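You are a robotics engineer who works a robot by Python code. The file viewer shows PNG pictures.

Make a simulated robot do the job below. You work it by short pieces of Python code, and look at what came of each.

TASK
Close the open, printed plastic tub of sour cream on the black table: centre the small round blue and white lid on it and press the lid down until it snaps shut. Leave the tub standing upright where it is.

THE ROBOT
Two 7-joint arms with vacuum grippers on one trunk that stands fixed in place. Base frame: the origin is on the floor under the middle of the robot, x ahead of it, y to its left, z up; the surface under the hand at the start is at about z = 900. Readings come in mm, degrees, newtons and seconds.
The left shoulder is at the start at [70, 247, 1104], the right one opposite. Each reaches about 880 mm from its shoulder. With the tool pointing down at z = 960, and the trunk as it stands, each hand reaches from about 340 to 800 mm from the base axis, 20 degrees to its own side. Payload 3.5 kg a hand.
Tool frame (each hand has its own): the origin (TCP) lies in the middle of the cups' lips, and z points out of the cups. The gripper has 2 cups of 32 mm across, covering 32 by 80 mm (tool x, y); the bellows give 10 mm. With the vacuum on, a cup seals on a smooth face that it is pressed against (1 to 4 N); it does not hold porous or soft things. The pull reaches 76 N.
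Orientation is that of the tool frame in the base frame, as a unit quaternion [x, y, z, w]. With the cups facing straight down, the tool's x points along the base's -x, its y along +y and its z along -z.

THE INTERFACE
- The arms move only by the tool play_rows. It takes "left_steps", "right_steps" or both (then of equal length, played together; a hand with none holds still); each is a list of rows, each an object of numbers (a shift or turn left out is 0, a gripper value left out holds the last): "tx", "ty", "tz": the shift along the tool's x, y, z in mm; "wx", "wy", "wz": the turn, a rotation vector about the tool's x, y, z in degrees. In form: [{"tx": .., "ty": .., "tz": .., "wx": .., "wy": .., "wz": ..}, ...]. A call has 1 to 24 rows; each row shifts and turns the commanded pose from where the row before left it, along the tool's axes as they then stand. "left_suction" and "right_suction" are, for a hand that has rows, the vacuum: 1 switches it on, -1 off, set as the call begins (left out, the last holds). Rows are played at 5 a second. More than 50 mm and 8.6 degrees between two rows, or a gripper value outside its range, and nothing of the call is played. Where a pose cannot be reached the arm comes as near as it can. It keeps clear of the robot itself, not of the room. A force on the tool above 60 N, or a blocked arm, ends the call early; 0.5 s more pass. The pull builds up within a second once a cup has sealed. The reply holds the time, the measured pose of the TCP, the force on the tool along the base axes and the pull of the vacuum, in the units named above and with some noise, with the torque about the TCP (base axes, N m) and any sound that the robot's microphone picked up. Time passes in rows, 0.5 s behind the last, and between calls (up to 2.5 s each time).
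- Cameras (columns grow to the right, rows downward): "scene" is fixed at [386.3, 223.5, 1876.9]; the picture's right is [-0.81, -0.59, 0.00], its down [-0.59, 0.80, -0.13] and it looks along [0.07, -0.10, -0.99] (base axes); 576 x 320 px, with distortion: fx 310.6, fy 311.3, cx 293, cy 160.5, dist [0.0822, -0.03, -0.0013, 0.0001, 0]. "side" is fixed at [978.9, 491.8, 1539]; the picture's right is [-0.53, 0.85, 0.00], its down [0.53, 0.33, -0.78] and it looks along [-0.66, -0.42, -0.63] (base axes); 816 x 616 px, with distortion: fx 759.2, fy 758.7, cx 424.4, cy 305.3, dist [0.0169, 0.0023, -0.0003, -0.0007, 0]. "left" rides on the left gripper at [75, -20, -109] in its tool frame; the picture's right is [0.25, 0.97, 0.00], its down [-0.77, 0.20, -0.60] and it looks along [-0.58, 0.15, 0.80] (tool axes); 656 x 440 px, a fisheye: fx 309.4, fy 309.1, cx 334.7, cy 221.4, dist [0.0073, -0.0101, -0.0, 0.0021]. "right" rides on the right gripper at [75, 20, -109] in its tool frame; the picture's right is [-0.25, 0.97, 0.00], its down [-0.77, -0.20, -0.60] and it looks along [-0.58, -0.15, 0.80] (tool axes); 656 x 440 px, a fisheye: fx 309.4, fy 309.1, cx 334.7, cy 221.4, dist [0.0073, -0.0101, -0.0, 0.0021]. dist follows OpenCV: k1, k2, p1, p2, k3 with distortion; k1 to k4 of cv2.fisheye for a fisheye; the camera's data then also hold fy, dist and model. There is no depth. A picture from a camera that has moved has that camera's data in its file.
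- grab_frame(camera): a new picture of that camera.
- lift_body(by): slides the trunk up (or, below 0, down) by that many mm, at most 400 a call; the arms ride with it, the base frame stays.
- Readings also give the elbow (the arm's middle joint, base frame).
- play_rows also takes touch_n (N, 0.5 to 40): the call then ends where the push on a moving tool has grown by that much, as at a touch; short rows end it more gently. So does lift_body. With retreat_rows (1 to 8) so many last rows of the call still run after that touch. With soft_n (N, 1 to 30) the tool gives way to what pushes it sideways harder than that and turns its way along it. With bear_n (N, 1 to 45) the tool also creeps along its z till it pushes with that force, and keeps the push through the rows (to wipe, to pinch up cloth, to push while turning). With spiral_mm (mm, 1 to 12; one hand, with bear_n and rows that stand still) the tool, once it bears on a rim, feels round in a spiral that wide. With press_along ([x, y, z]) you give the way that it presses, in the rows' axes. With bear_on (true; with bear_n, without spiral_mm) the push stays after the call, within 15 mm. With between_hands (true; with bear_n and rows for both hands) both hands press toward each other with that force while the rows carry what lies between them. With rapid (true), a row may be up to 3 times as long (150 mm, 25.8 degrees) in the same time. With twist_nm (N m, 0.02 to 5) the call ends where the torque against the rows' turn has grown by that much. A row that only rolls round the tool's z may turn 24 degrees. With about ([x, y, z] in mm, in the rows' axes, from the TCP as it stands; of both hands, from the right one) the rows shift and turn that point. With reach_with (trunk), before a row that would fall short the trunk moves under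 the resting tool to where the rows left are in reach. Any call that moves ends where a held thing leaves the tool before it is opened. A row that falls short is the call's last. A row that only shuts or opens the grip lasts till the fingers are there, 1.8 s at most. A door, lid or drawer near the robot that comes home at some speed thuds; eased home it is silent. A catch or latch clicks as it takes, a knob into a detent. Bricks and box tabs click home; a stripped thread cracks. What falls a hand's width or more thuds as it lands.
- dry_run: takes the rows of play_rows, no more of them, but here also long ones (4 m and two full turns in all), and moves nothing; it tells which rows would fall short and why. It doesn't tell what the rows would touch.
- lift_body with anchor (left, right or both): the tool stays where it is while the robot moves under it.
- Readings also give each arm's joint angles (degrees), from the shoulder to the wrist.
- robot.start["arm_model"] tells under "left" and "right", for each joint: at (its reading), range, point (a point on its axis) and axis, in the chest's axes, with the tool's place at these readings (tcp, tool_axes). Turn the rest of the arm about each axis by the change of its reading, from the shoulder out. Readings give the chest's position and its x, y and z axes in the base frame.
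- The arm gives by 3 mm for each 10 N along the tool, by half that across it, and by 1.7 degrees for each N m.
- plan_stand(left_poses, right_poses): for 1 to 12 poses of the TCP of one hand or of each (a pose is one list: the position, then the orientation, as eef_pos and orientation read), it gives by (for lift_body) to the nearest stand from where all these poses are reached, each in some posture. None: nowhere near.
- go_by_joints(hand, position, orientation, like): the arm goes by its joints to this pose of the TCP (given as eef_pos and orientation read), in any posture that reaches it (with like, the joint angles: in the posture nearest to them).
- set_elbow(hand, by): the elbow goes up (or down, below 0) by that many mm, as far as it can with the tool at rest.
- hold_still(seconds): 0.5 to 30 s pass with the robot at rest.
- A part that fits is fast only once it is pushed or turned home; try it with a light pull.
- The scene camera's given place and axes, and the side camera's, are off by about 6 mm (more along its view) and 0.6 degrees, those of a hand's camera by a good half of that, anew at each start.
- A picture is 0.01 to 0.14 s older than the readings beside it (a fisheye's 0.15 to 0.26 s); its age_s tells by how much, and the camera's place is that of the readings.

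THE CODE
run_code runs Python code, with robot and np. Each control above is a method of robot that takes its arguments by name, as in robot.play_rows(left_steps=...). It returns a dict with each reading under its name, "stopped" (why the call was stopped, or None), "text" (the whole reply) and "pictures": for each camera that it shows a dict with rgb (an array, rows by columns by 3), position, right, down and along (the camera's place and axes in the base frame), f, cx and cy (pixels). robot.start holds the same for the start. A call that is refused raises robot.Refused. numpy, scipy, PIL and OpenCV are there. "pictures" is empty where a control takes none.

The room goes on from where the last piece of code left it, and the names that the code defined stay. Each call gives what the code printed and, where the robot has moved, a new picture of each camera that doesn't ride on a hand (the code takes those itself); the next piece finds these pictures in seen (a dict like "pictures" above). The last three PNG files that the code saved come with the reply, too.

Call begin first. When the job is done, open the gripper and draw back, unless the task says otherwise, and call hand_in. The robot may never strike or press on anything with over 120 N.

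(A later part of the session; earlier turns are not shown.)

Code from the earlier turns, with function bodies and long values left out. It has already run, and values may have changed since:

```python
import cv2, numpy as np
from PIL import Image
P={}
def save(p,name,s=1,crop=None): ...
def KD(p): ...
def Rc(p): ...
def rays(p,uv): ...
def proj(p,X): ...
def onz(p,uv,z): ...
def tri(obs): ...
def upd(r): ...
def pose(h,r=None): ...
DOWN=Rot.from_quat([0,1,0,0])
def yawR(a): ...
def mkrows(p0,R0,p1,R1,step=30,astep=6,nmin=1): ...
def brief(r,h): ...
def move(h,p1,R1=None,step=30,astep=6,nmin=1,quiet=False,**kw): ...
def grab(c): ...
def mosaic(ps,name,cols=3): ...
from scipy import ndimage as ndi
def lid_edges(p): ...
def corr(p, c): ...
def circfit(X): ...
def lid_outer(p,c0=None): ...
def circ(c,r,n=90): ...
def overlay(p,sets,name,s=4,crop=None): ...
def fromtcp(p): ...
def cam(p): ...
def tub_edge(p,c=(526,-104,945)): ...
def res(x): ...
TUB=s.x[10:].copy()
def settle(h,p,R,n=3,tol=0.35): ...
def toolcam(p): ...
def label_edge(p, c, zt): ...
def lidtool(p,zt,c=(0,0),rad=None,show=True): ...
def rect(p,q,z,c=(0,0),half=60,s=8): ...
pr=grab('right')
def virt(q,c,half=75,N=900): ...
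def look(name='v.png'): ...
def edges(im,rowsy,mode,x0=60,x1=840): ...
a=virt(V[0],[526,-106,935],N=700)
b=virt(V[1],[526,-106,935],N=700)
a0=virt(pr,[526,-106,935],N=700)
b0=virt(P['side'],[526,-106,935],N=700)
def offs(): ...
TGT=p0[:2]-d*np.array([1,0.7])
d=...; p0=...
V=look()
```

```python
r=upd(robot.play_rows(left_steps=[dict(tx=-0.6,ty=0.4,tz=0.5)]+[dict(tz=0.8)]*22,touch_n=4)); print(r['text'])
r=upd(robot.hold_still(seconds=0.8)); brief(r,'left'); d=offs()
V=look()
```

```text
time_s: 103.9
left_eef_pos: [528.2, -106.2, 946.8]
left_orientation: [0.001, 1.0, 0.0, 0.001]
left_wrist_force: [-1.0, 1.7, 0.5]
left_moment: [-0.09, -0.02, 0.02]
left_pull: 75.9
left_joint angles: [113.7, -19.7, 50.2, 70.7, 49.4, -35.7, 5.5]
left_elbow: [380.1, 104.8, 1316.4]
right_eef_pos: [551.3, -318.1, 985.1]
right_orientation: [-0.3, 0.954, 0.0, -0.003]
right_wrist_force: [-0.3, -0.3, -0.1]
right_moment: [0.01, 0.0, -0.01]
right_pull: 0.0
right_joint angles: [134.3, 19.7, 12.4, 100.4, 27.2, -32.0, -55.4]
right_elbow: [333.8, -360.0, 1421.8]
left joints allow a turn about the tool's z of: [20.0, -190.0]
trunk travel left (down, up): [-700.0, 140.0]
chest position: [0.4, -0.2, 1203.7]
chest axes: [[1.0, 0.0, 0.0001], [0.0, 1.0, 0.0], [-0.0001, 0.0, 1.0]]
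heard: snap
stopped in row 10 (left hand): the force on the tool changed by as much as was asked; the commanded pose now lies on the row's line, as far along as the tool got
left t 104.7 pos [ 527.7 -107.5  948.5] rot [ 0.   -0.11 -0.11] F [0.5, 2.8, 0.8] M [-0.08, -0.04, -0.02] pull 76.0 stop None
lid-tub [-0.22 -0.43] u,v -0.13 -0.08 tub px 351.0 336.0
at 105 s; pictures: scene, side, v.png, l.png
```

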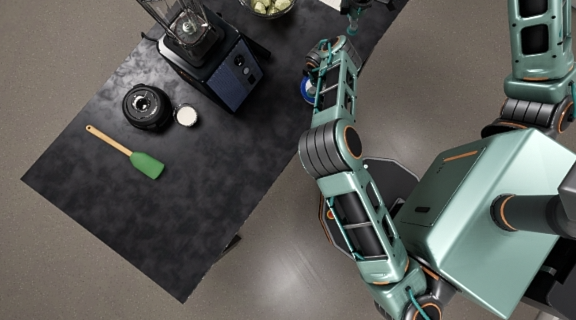

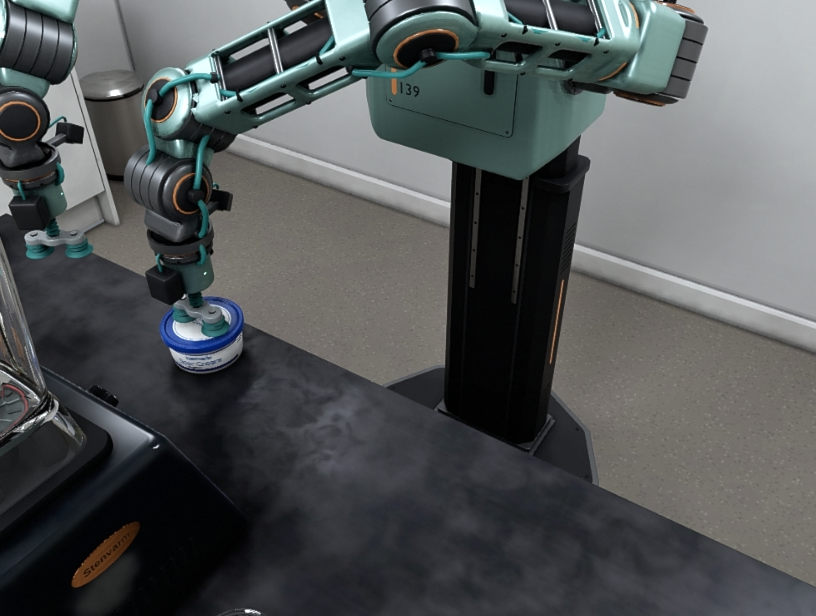

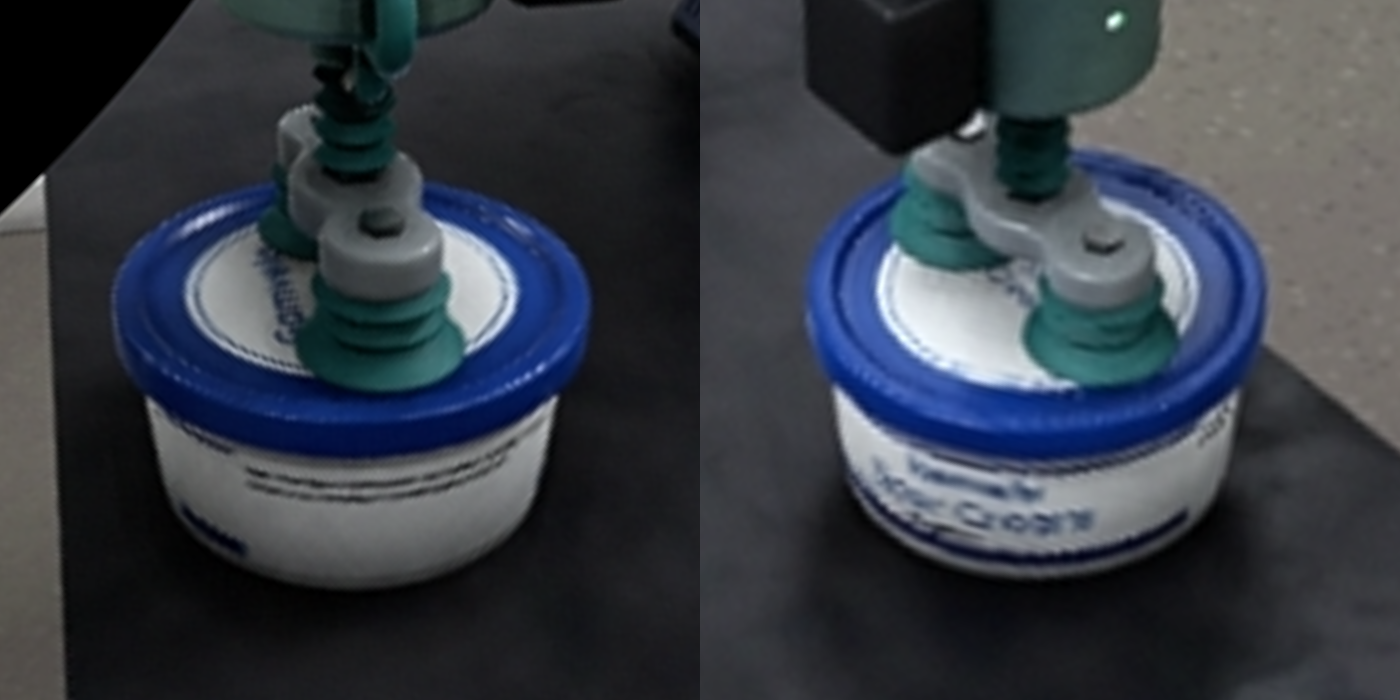

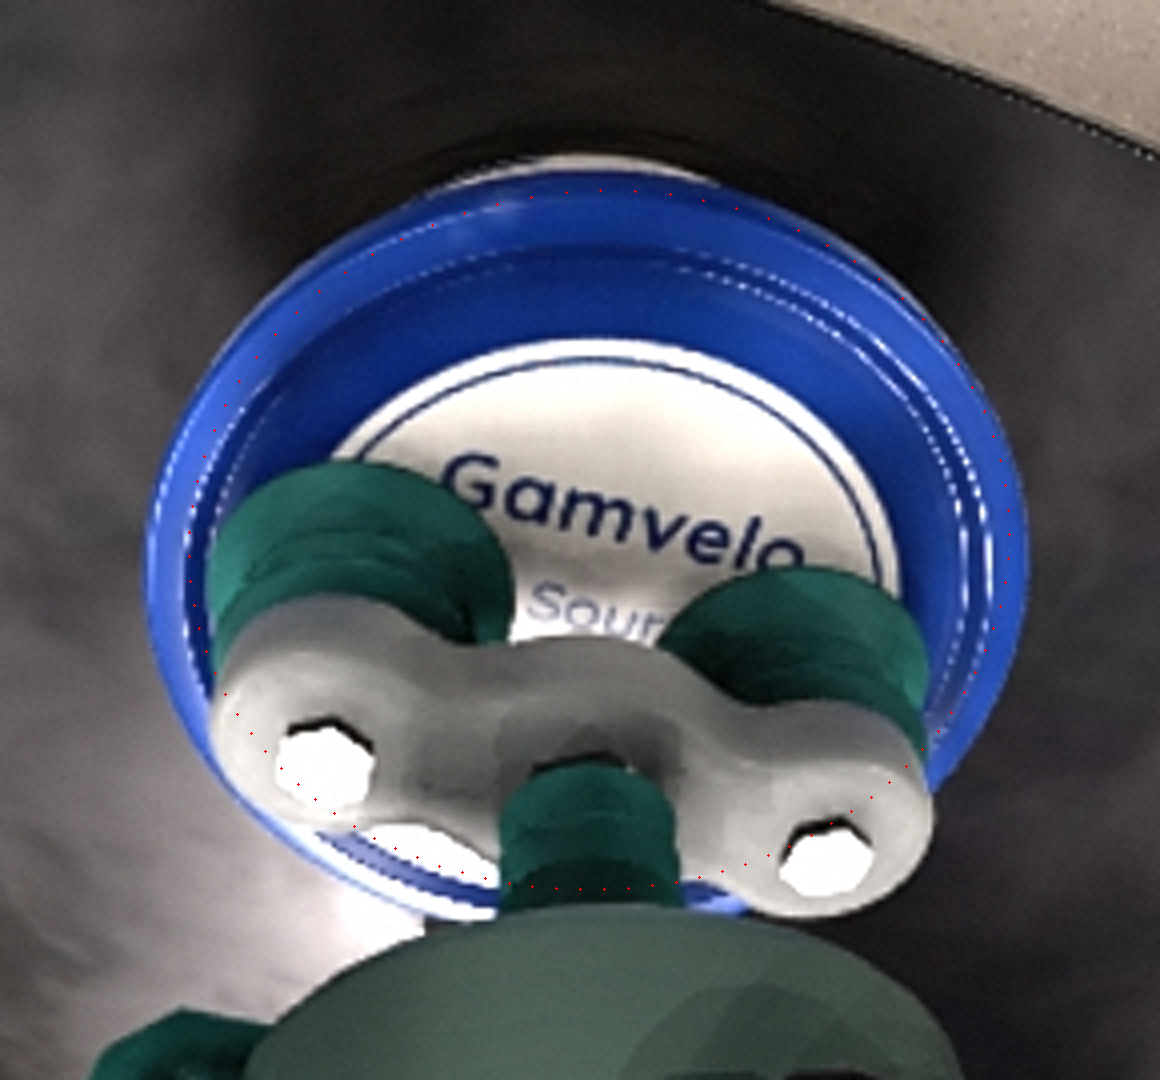

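```python
def heard(r): return [l for l in r['text'].split('\n') if 'heard' in l or 'stopped' in l]
def lidy():
    a=virt(grab('right'),[526,-106,935],N=700).astype(float); b=virt(grab('side'),[526,-106,935],N=700).astype(float); o=[]
    for im in (a,b):
        for x in (200,350,500):
            v=ndi.gaussian_filter1d(im[:,x-4:x+5,0].mean(1),2); g=np.gradient(v); bl=(im[:,x-4:x+5,2]-im[:,x-4:x+5,0]).mean(1)
            j=np.where(bl[:470]>45)[0][-1]; o.append(int(j-10+np.argmax(g[j-10:j+15])))
    return o
print(lidy())
for i in range(3):
    r=upd(robot.play_rows(left_steps=[dict(tz=0.8)]*18,touch_n=9)); print(heard(r))
    r=upd(robot.hold_still(seconds=0.6)); brief(r,'left'); print(heard(r),lidy())
    if r['left_wrist_force'][2]>22: break
V=look()
```

```text
[428, 458, 431, 443, 474, 417]
["stopped in row 7 (left hand): the force on the tool changed by as much as was asked; the commanded pose now lies on the row's line, as far along as the tool got"]
left t 107.2 pos [ 527.1 -105.6  947.6] rot [ 0.   -0.11 -0.11] F [-0.5, 1.5, 0.1] M [-0.15, -0.03, -0.01] pull 75.1 stop None
[] [421, 453, 428, 444, 480, 422]
["stopped in row 6 (left hand): the force on the tool changed by as much as was asked; the commanded pose now lies on the row's line, as far along as the tool got"]
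left t 109.5 pos [ 527.1 -105.6  947.1] rot [ 0.   -0.11 -0.11] F [-0.6, 1.8, -0.5] M [-0.09, -0.01, 0.02] pull 75.6 stop None
[] [421, 455, 428, 443, 481, 422]
["stopped in row 6 (left hand): the force on the tool changed by as much as was asked; the commanded pose now lies on the row's line, as far along as the tool got"]
left t 111.8 pos [ 525.9 -106.5  946.7] rot [ 0.   -0.11 -0.11] F [-0.6, 0.7, -0.1] M [-0.15, 0.0, -0.03] pull 75.1 stop None
[] [424, 455, 429, 444, 479, 422]
at 112 s; pictures: scene, side, v.png, l.png
```

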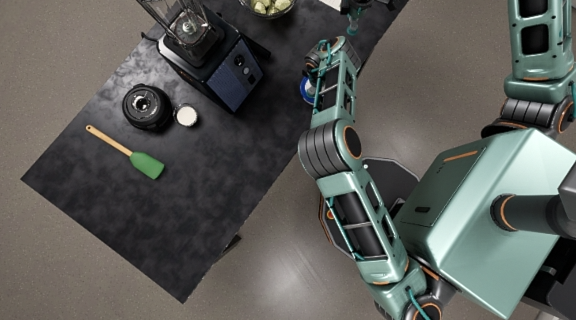

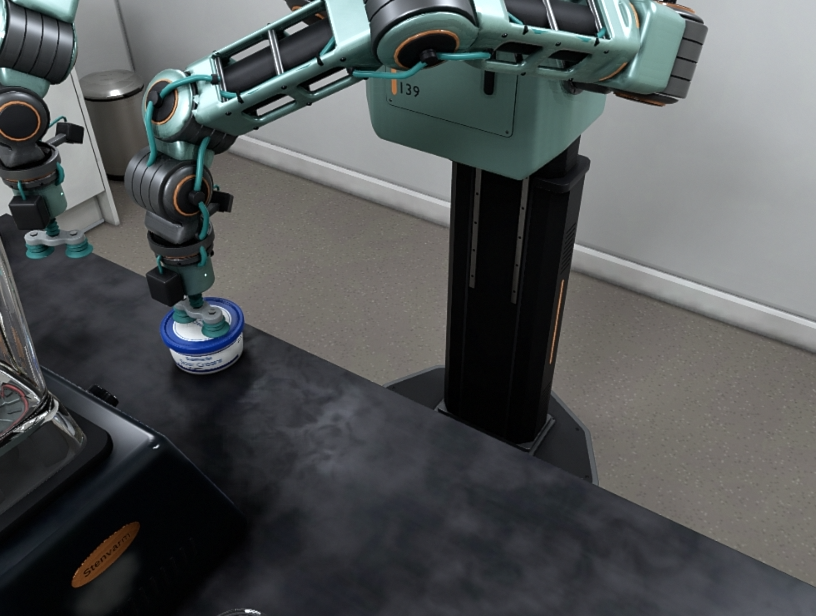

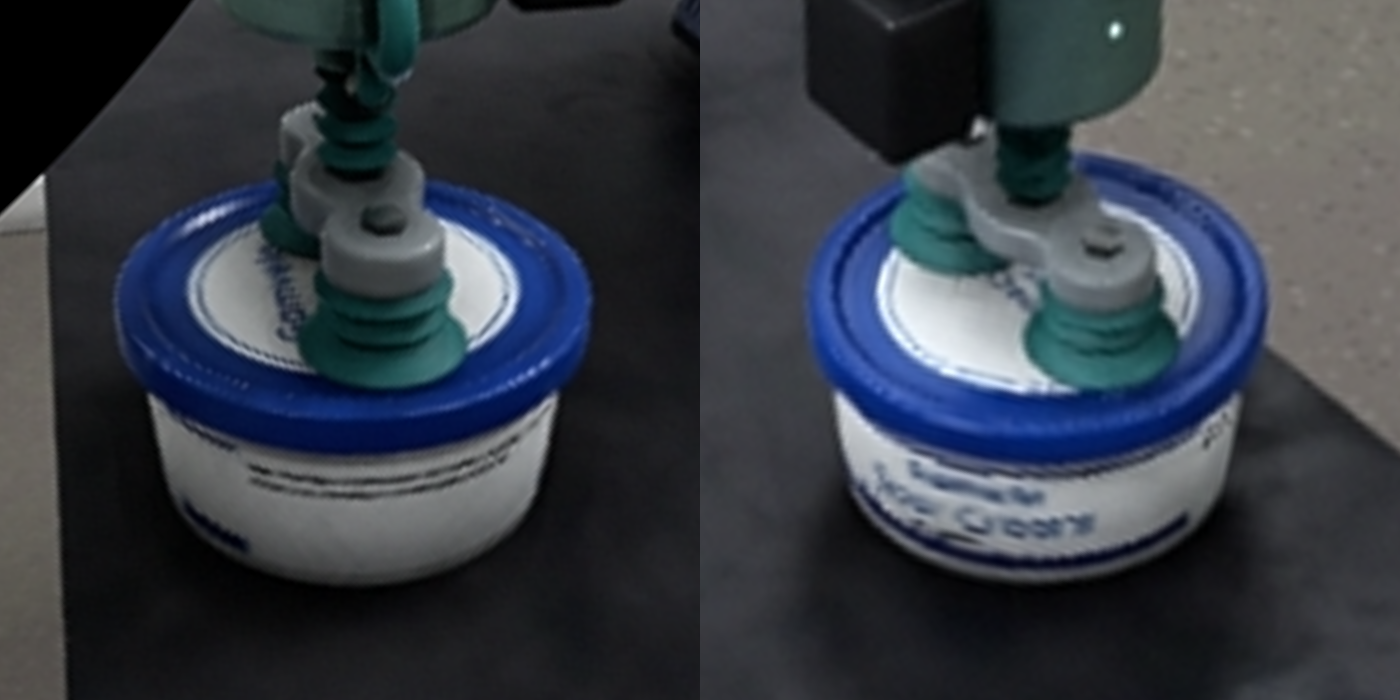

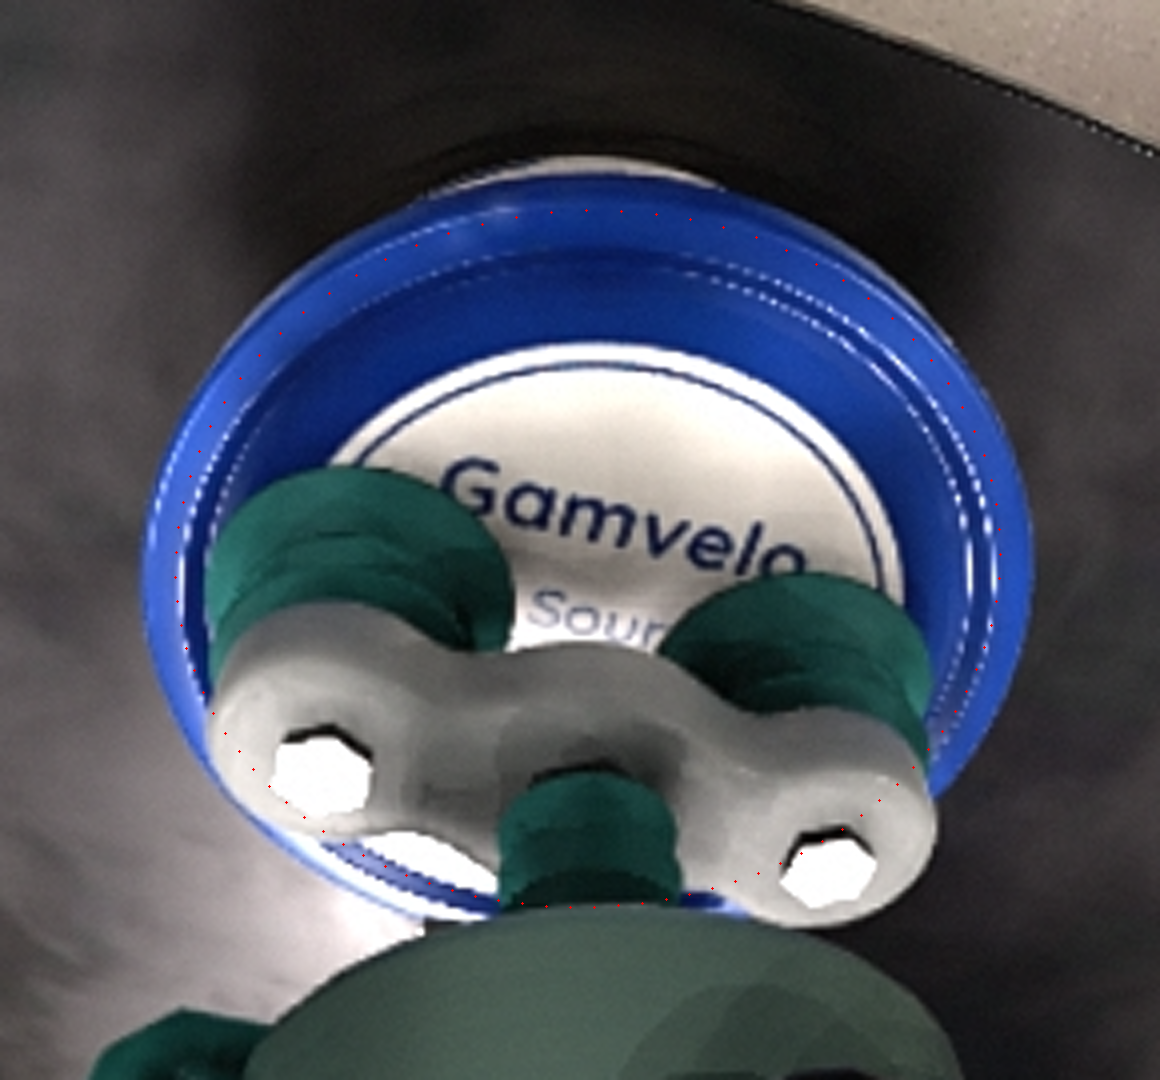

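```python
r=upd(robot.play_rows(left_steps=[{}]*15,bear_n=22)); print(r['text']); print(lidy())
V=look()
```

```text
time_s: 115.2
left_eef_pos: [527.0, -105.7, 941.6]
left_orientation: [0.0, 1.0, -0.002, 0.003]
left_wrist_force: [0.0, 1.2, 20.2]
left_mean force: [0.25, 1.25, 18.99]
left_moment: [-0.09, 0.04, 0.0]
left_pull: 75.4
left_joint angles: [112.9, -19.8, 49.5, 70.4, 48.7, -35.2, 5.6]
left_elbow: [381.9, 101.7, 1314.2]
right_eef_pos: [547.3, -318.3, 985.5]
right_orientation: [-0.3, 0.954, 0.0, -0.002]
right_wrist_force: [0.1, 0.1, 0.4]
right_mean force: [0.02, 0.05, -0.03]
right_moment: [0.01, -0.01, 0.0]
right_pull: 0.0
right_joint angles: [134.3, 19.7, 12.4, 100.4, 27.1, -32.0, -55.4]
right_elbow: [333.8, -360.0, 1421.8]
left joints allow a turn about the tool's z of: [20.0, -190.0]
trunk travel left (down, up): [-700.0, 140.0]
chest position: [-1.9, 0.6, 1204.2]
chest axes: [[1.0, 0.0, 0.0018], [0.0, 1.0, -0.0002], [-0.0018, 0.0002, 1.0]]
[433, 466, 440, 445, 479, 422]
at 115 s; pictures: scene, side, v.png, l.png
```

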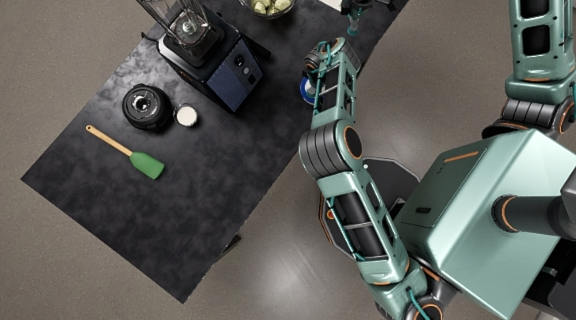

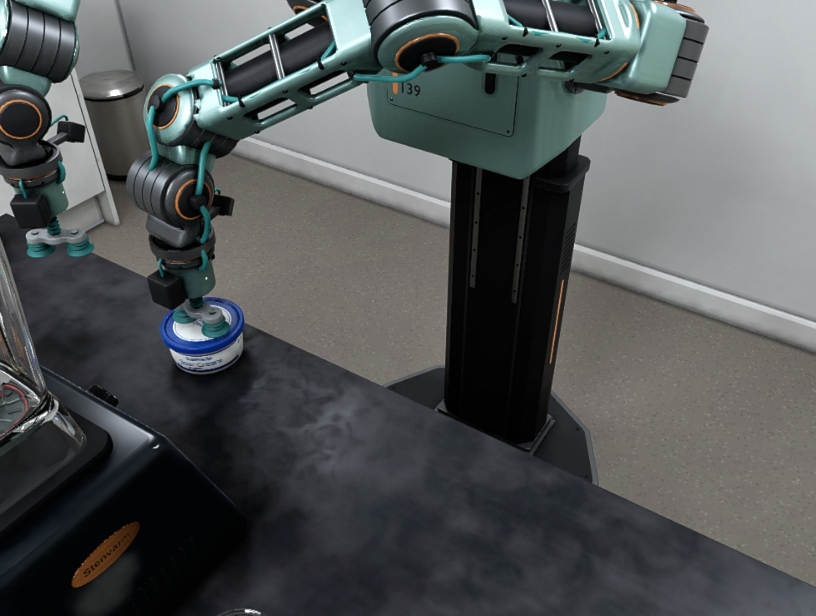

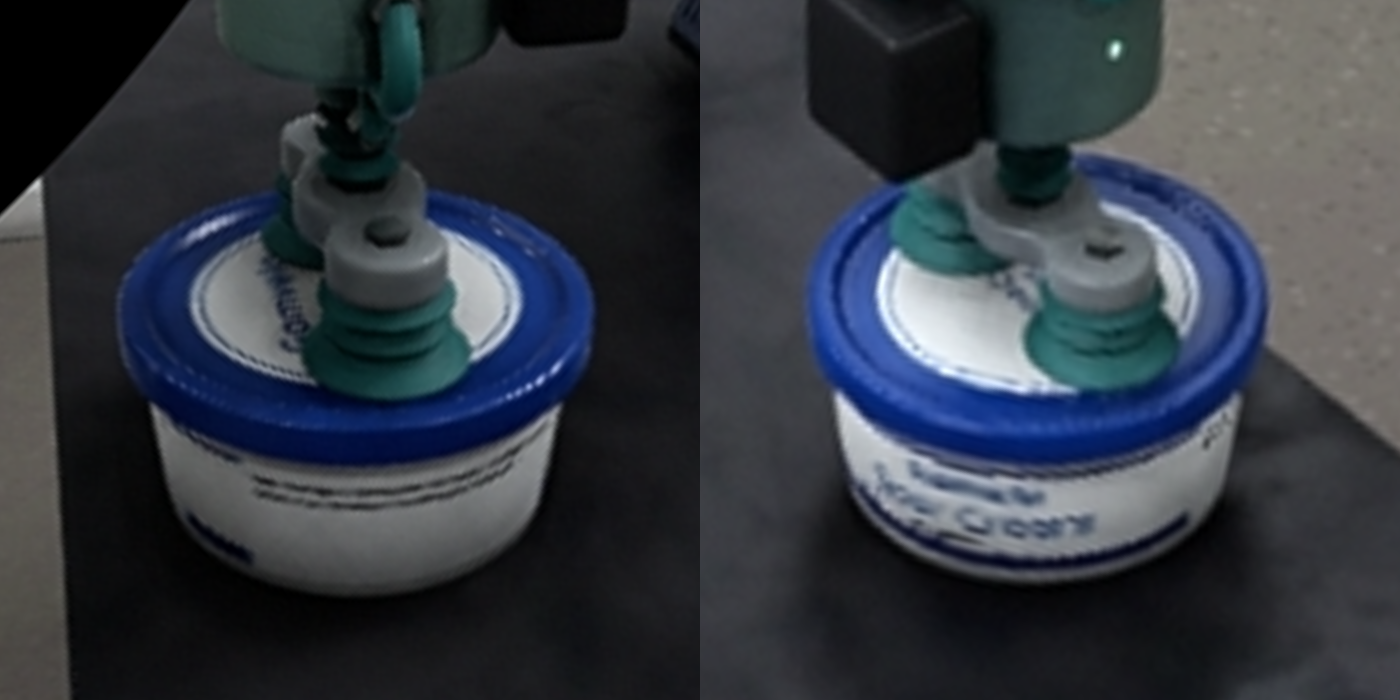

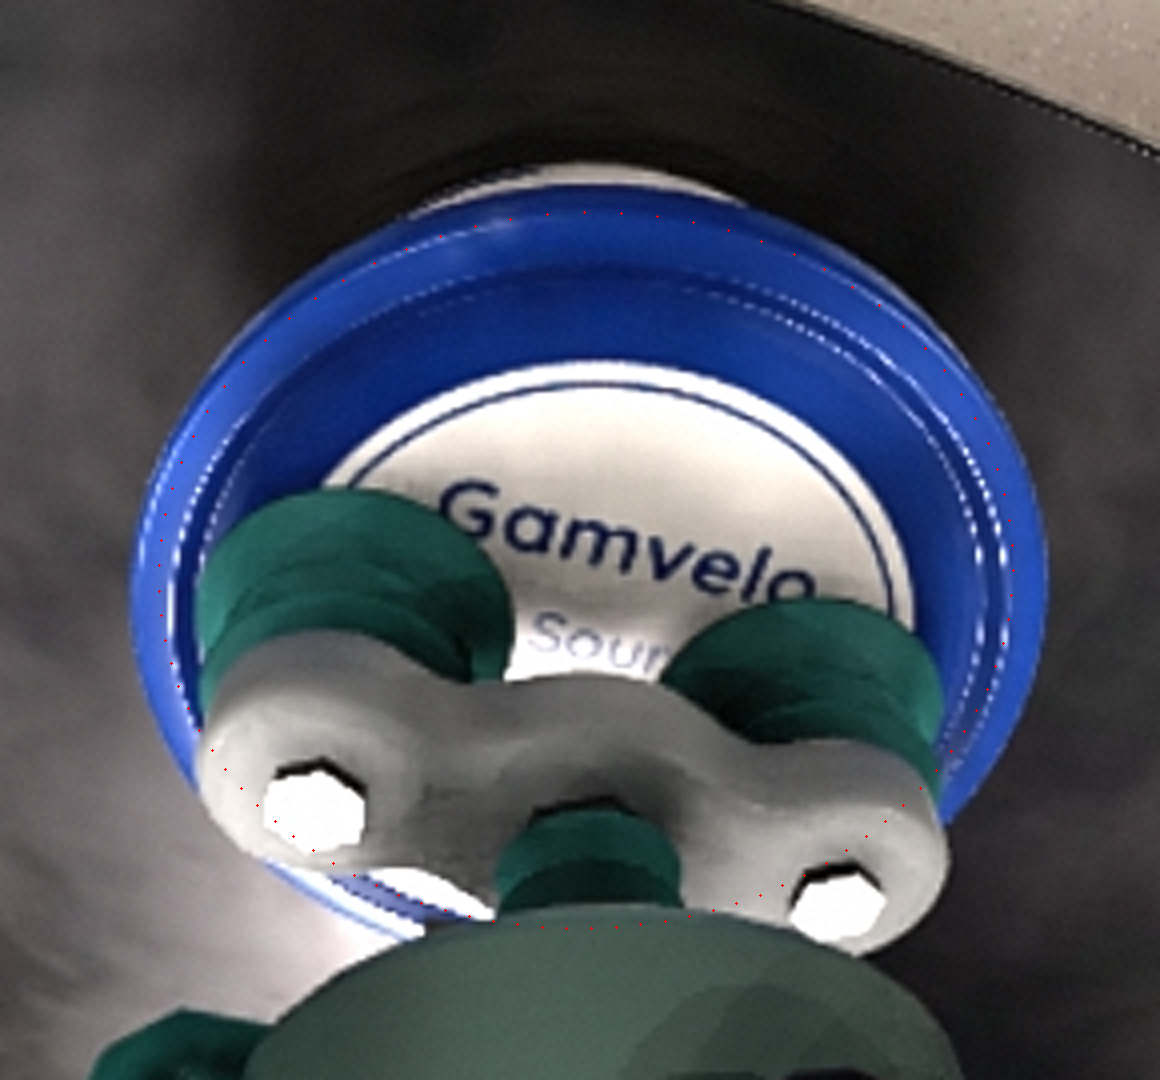

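```python
def tuby():
    b=virt(grab('side'),[526,-106,935],N=700).astype(float)
    v=ndi.gaussian_filter1d(b[:,336:345].mean((1,2)),2); g=np.gradient(v)
    w=v[480:610]; return [int(i+480) for i in np.argsort(g[480:610])[:1]], int(np.where(v[:620]>60)[0][-1])
print(lidy()[3:],tuby())
for dz in (6,4,3,2,2,2):
    r=upd(robot.play_rows(left_steps=[dict(tz=-dz/3)]*3)); h=heard(r)
    r=upd(robot.hold_still(seconds=1.5)); print(r['left_eef_pos'],r.get('left_mean force'),r['left_wrist_force'],h,heard(r),lidy()[3:],tuby())
    if r['left_eef_pos'][2]>951.5: break
V=look()
```

```text
[445, 479, 422] ([519], 579)
[527.0, -105.7, 941.1] [-0.41, 1.18, 4.68] [-0.6, 1.8, 5.4] [] [] [445, 479, 422] ([519], 579)
[526.7, -108.0, 941.5] [-0.13, 1.17, 0.01] [-0.5, 1.7, 0.7] [] [] [443, 476, 420] ([555], 577)
[527.0, -106.6, 944.5] [0.09, 1.44, -1.46] [0.3, 2.1, -1.5] [] [] [443, 459, 416] ([513], 575)
[527.7, -106.9, 948.1] [0.03, 1.3, -1.63] [-0.7, 2.0, -2.1] [] [] [433, 463, 406] ([541], 564)
[527.2, -107.4, 949.6] [0.11, 1.48, -1.64] [0.6, 1.4, -1.6] [] [] [427, 460, 403] ([538], 562)
[526.8, -106.3, 950.9] [0.01, 1.42, -1.64] [0.2, 0.9, -2.4] [] [] [428, 458, 403] ([537], 561)
at 130 s; pictures: scene, side, v.png, l.png
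```

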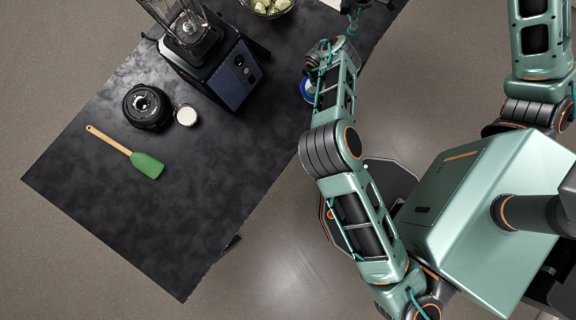

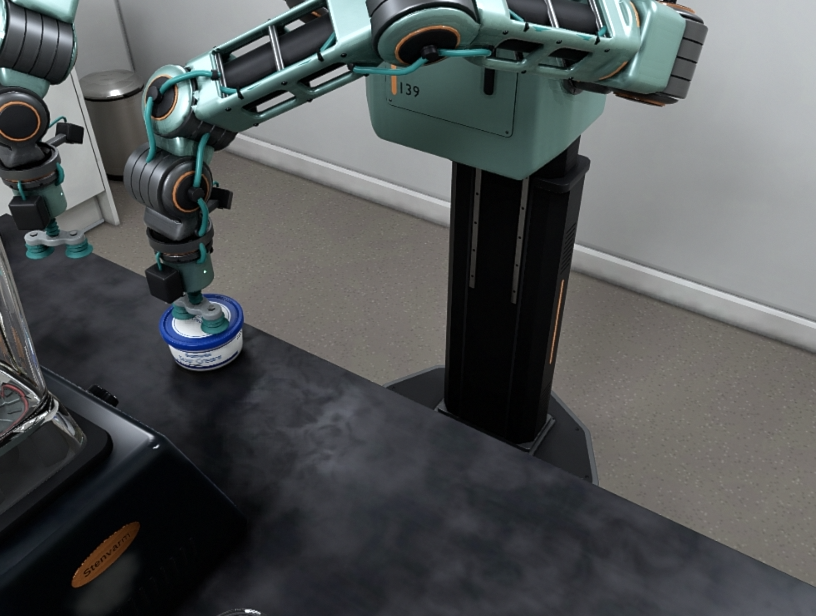

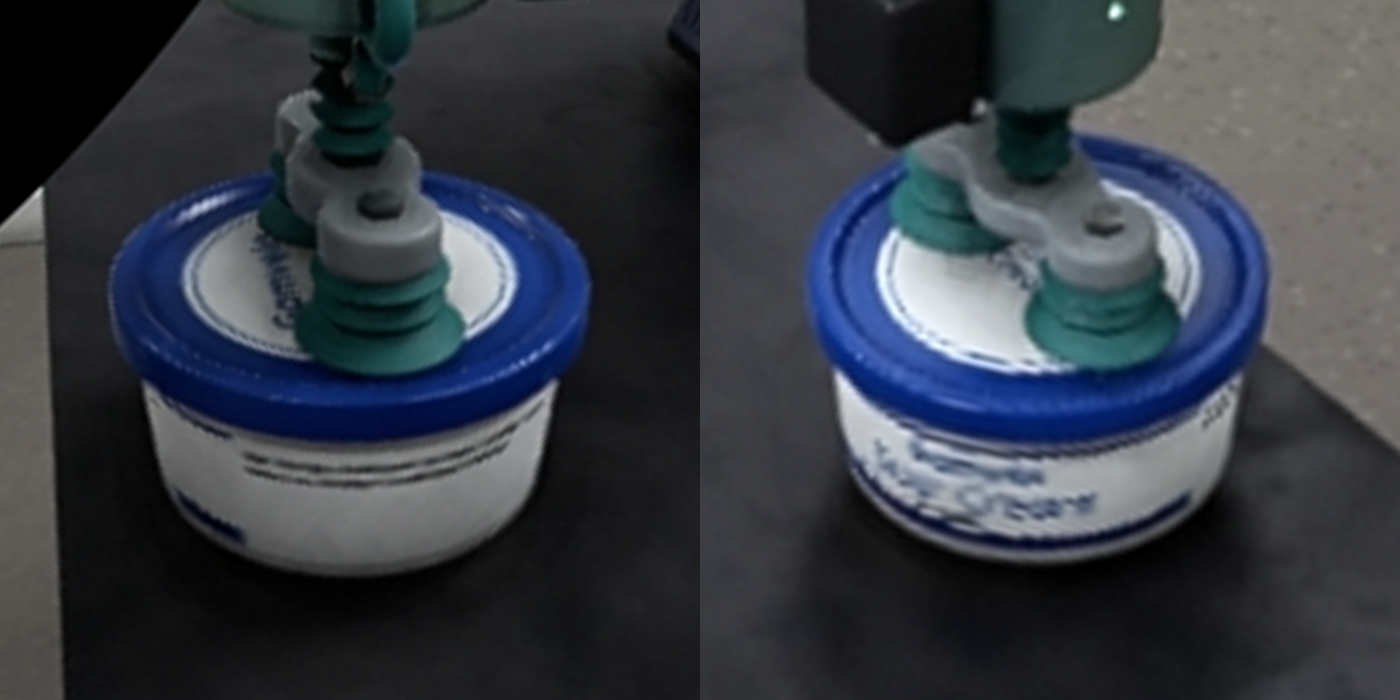

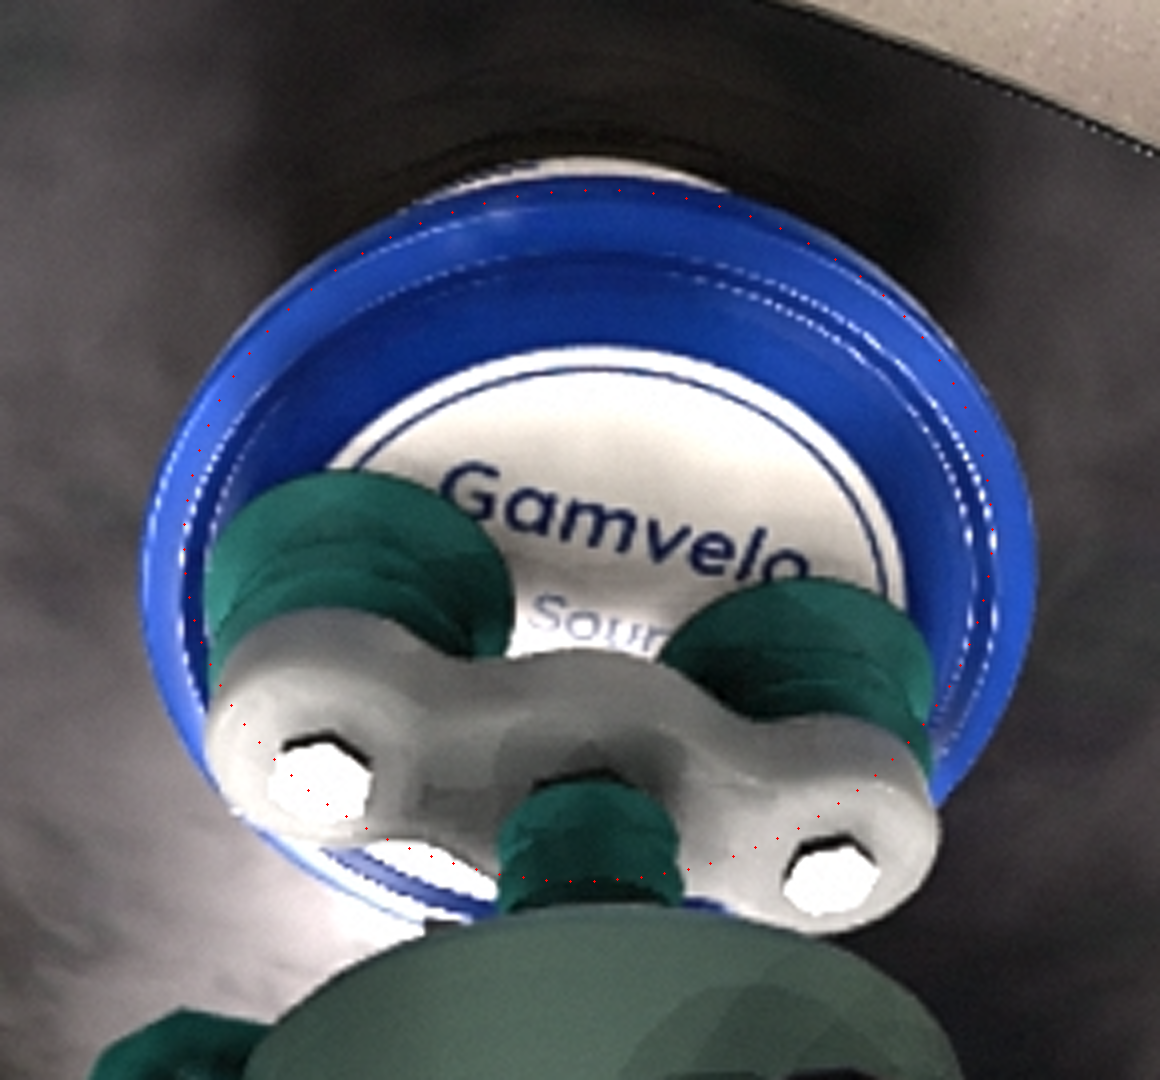

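```python
r=upd(robot.play_rows(left_steps=[dict(tz=0.8)]*16,touch_n=5)); brief(r,'left'); print(heard(r))
r=upd(robot.play_rows(left_steps=[{}]*10,bear_n=8)); brief(r,'left'); print(heard(r),lidy()[3:],tuby())
r=upd(robot.play_rows(left_steps=[{}]*8,left_suction=-1)); brief(r,'left'); print(heard(r))
if r['left_pull']<2:
    r=upd(robot.play_rows(left_steps=[dict(tz=-1.5)]*10+[dict(tz=-4)]*5)); brief(r,'left'); print(heard(r),tuby())
V=look()
```

```text
left t 132.6 pos [ 525.9 -105.3  946.1] rot [-0.34 -0.11 -0.11] F [0.1, 0.7, 0.2] M [-0.1, 0.04, 0.01] pull 75.6 stop stopped in row 11 (left hand): the force on the tool changed by as much as was asked; the commanded pose now lies on the row's line, as far along as the tool got
["stopped in row 11 (left hand): the force on the tool changed by as much as was asked; the commanded pose now lies on the row's line, as far along as the tool got"]
left t 134.7 pos [ 527.1 -106.2  944.9] rot [-0.34  0.   -0.11] F [-0.9, 1.5, 6.6] M [-0.21, -0.02, -0.03] pull 75.3 stop None
[] [445, 480, 422] ([519], 580)
left t 137.0 pos [ 528.1 -106.3  943. ] rot [ 0.23  0.23 -0.23] F [0.4, 0.3, 4.2] M [-0.03, 0.01, 0.02] pull 0.0 stop None
[]
left t 140.5 pos [ 527.4 -107.3  976.7] rot [ 0.34  0.23 -0.23] F [-0.5, -0.3, 0.4] M [0.0, -0.02, 0.02] pull 0.1 stop None
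[] ([556], 578)
at 140 s; pictures: scene, side, v.png, l.png
```

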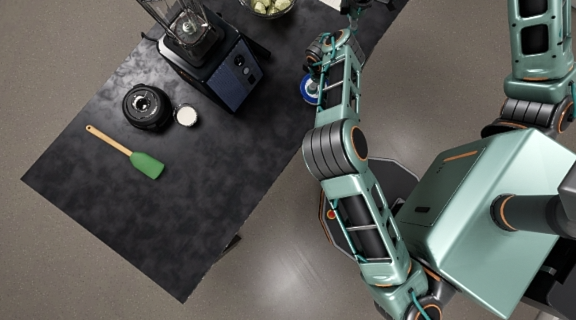

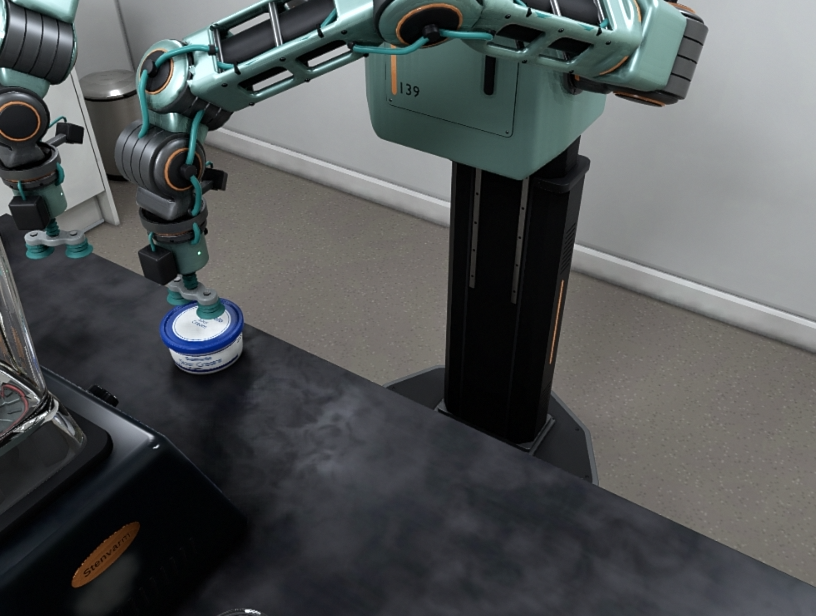

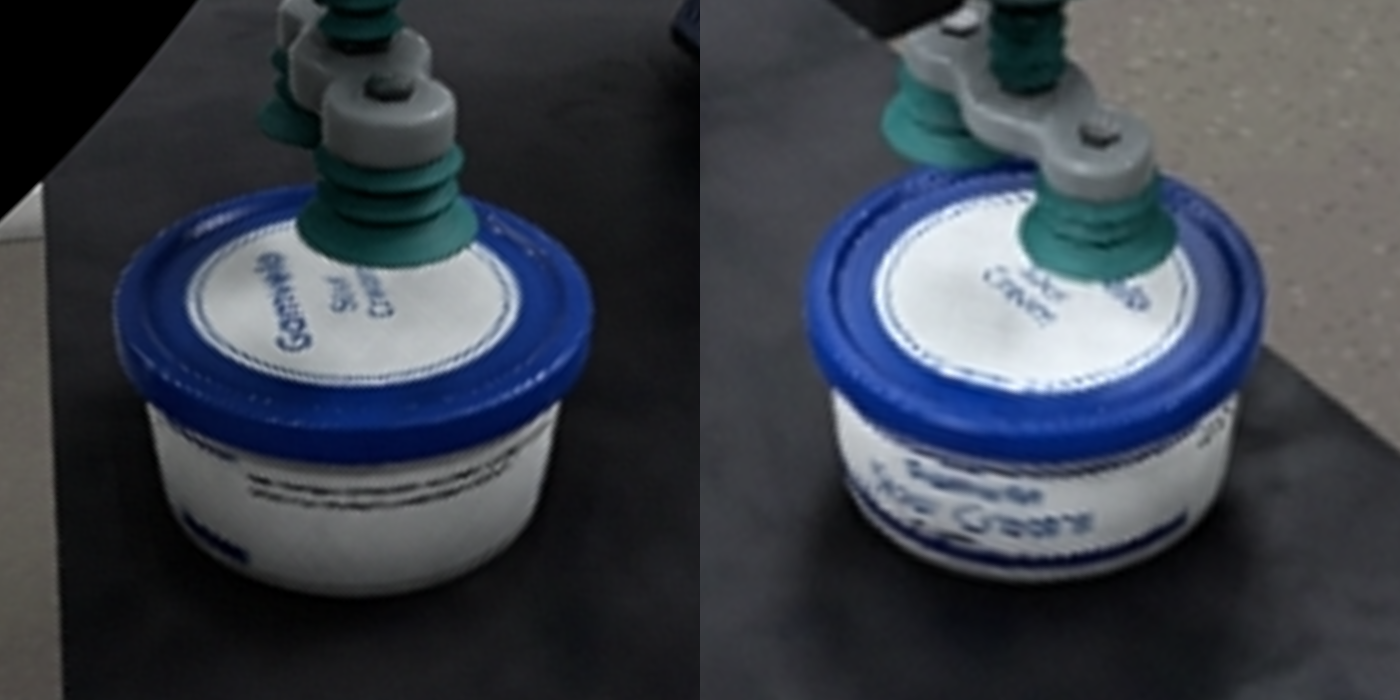

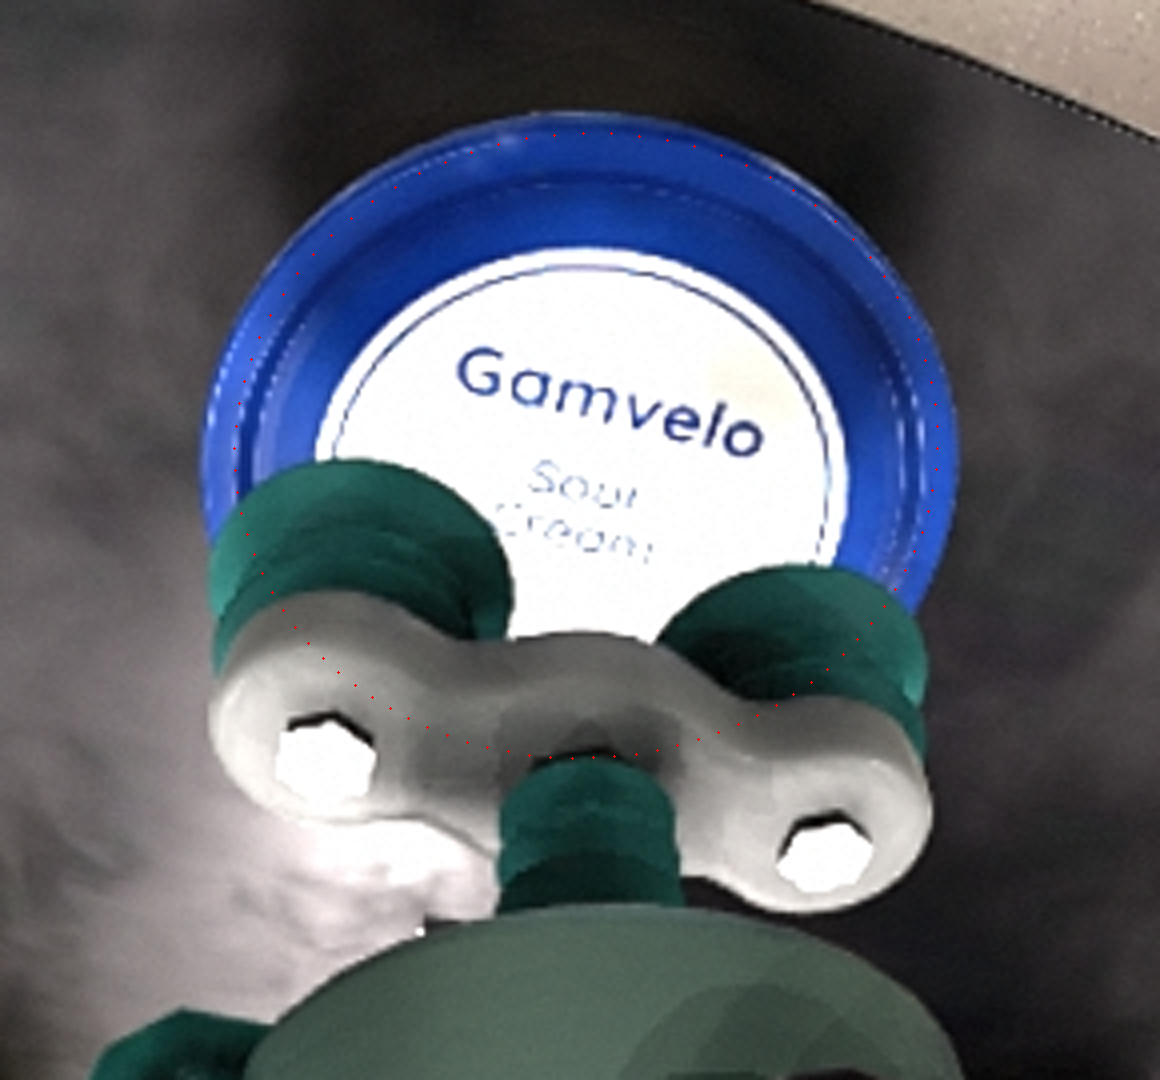

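```python
r=move('left',[526,-104,1080],DOWN,step=20)
r=upd(robot.hold_still(seconds=0.7)); p=grab('left'); o=lid_outer(p); print('lid',circfit(onz(cam(p),o,946)).round(2),'tub before',TUB.round(1))
r=move('left',[526,100,1110],DOWN,step=25)
r=move('left',[540,280,1180],DOWN,step=25)
r=upd(robot.hold_still(seconds=0.7)); V=look()
r=move('right',[480,-380,1200],DOWN,step=20)
r=upd(robot.hold_still(seconds=2)); print(heard(r),tuby())
ps=grab('scene')
Image.fromarray(cv2.resize(np.hstack([P['scene']['rgb'][:, :400],ps['rgb'][:, :400]]),None,fx=2,fy=2,interpolation=cv2.INTER_CUBIC)).save('l.png')
```

```text
left t 142.2 pos [ 526.1 -104.4 1081.9] rot [-0.23 -0.23 -0.23] F [-0.2, -0.1, 1.6] M [0.01, -0.03, -0.03] pull 0.1 stop None
lid [ 528.22 -107.07   49.21    0.2 ] tub before [ 526.4 -105.7  941.5   47. ]
left t 145.2 pos [ 523.6   97.3 1111.1] rot [0.23 0.   0.23] F [0.0, -0.5, 0.2] M [0.02, 0.01, 0.02] pull 0.0 stop None
left t 147.3 pos [ 539.5  286.5 1177.5] rot [-0.11  0.    0.23] F [-0.1, 0.9, -0.2] M [-0.02, -0.03, 0.01] pull 0.1 stop None
right t 150.9 pos [ 479.7 -378.7 1199. ] rot [-0.23 -0.11  0.  ] F [-0.5, -0.4, -0.2] M [0.01, -0.01, 0.02] pull 0.1 stop None
[] ([556], 577)
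at 153 s; pictures: scene, side, v.png, l.png
```

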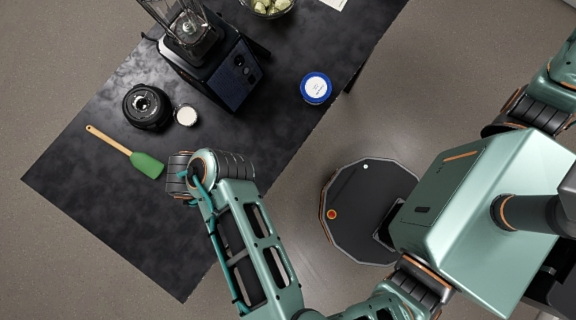

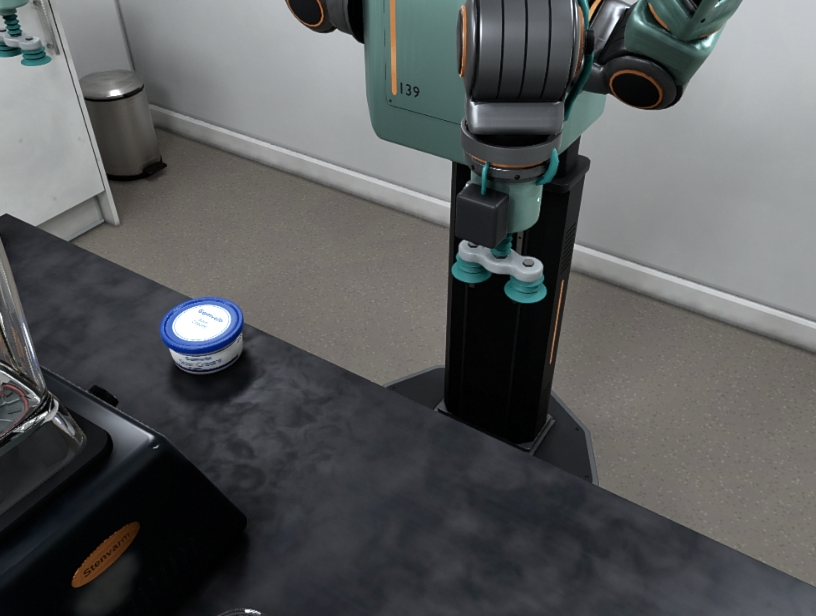

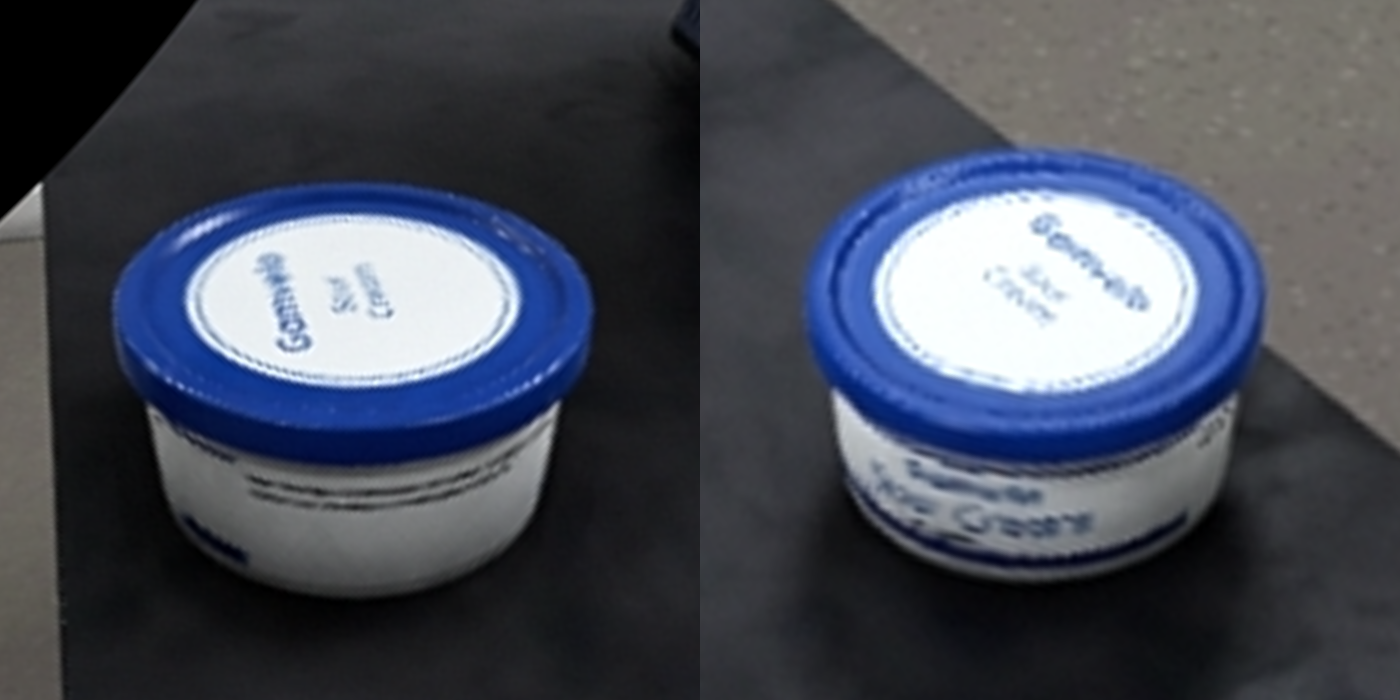

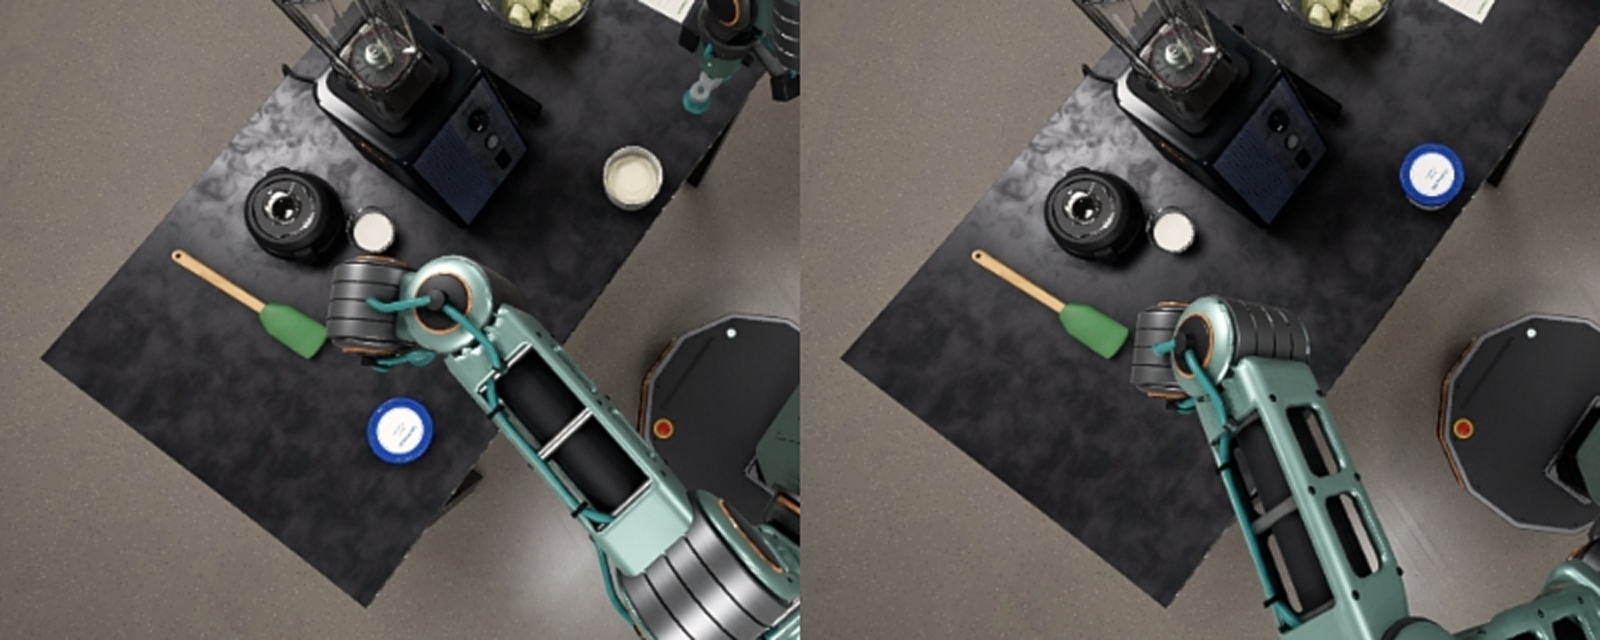

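Request:
hand_in()

```text
Handed in.
```

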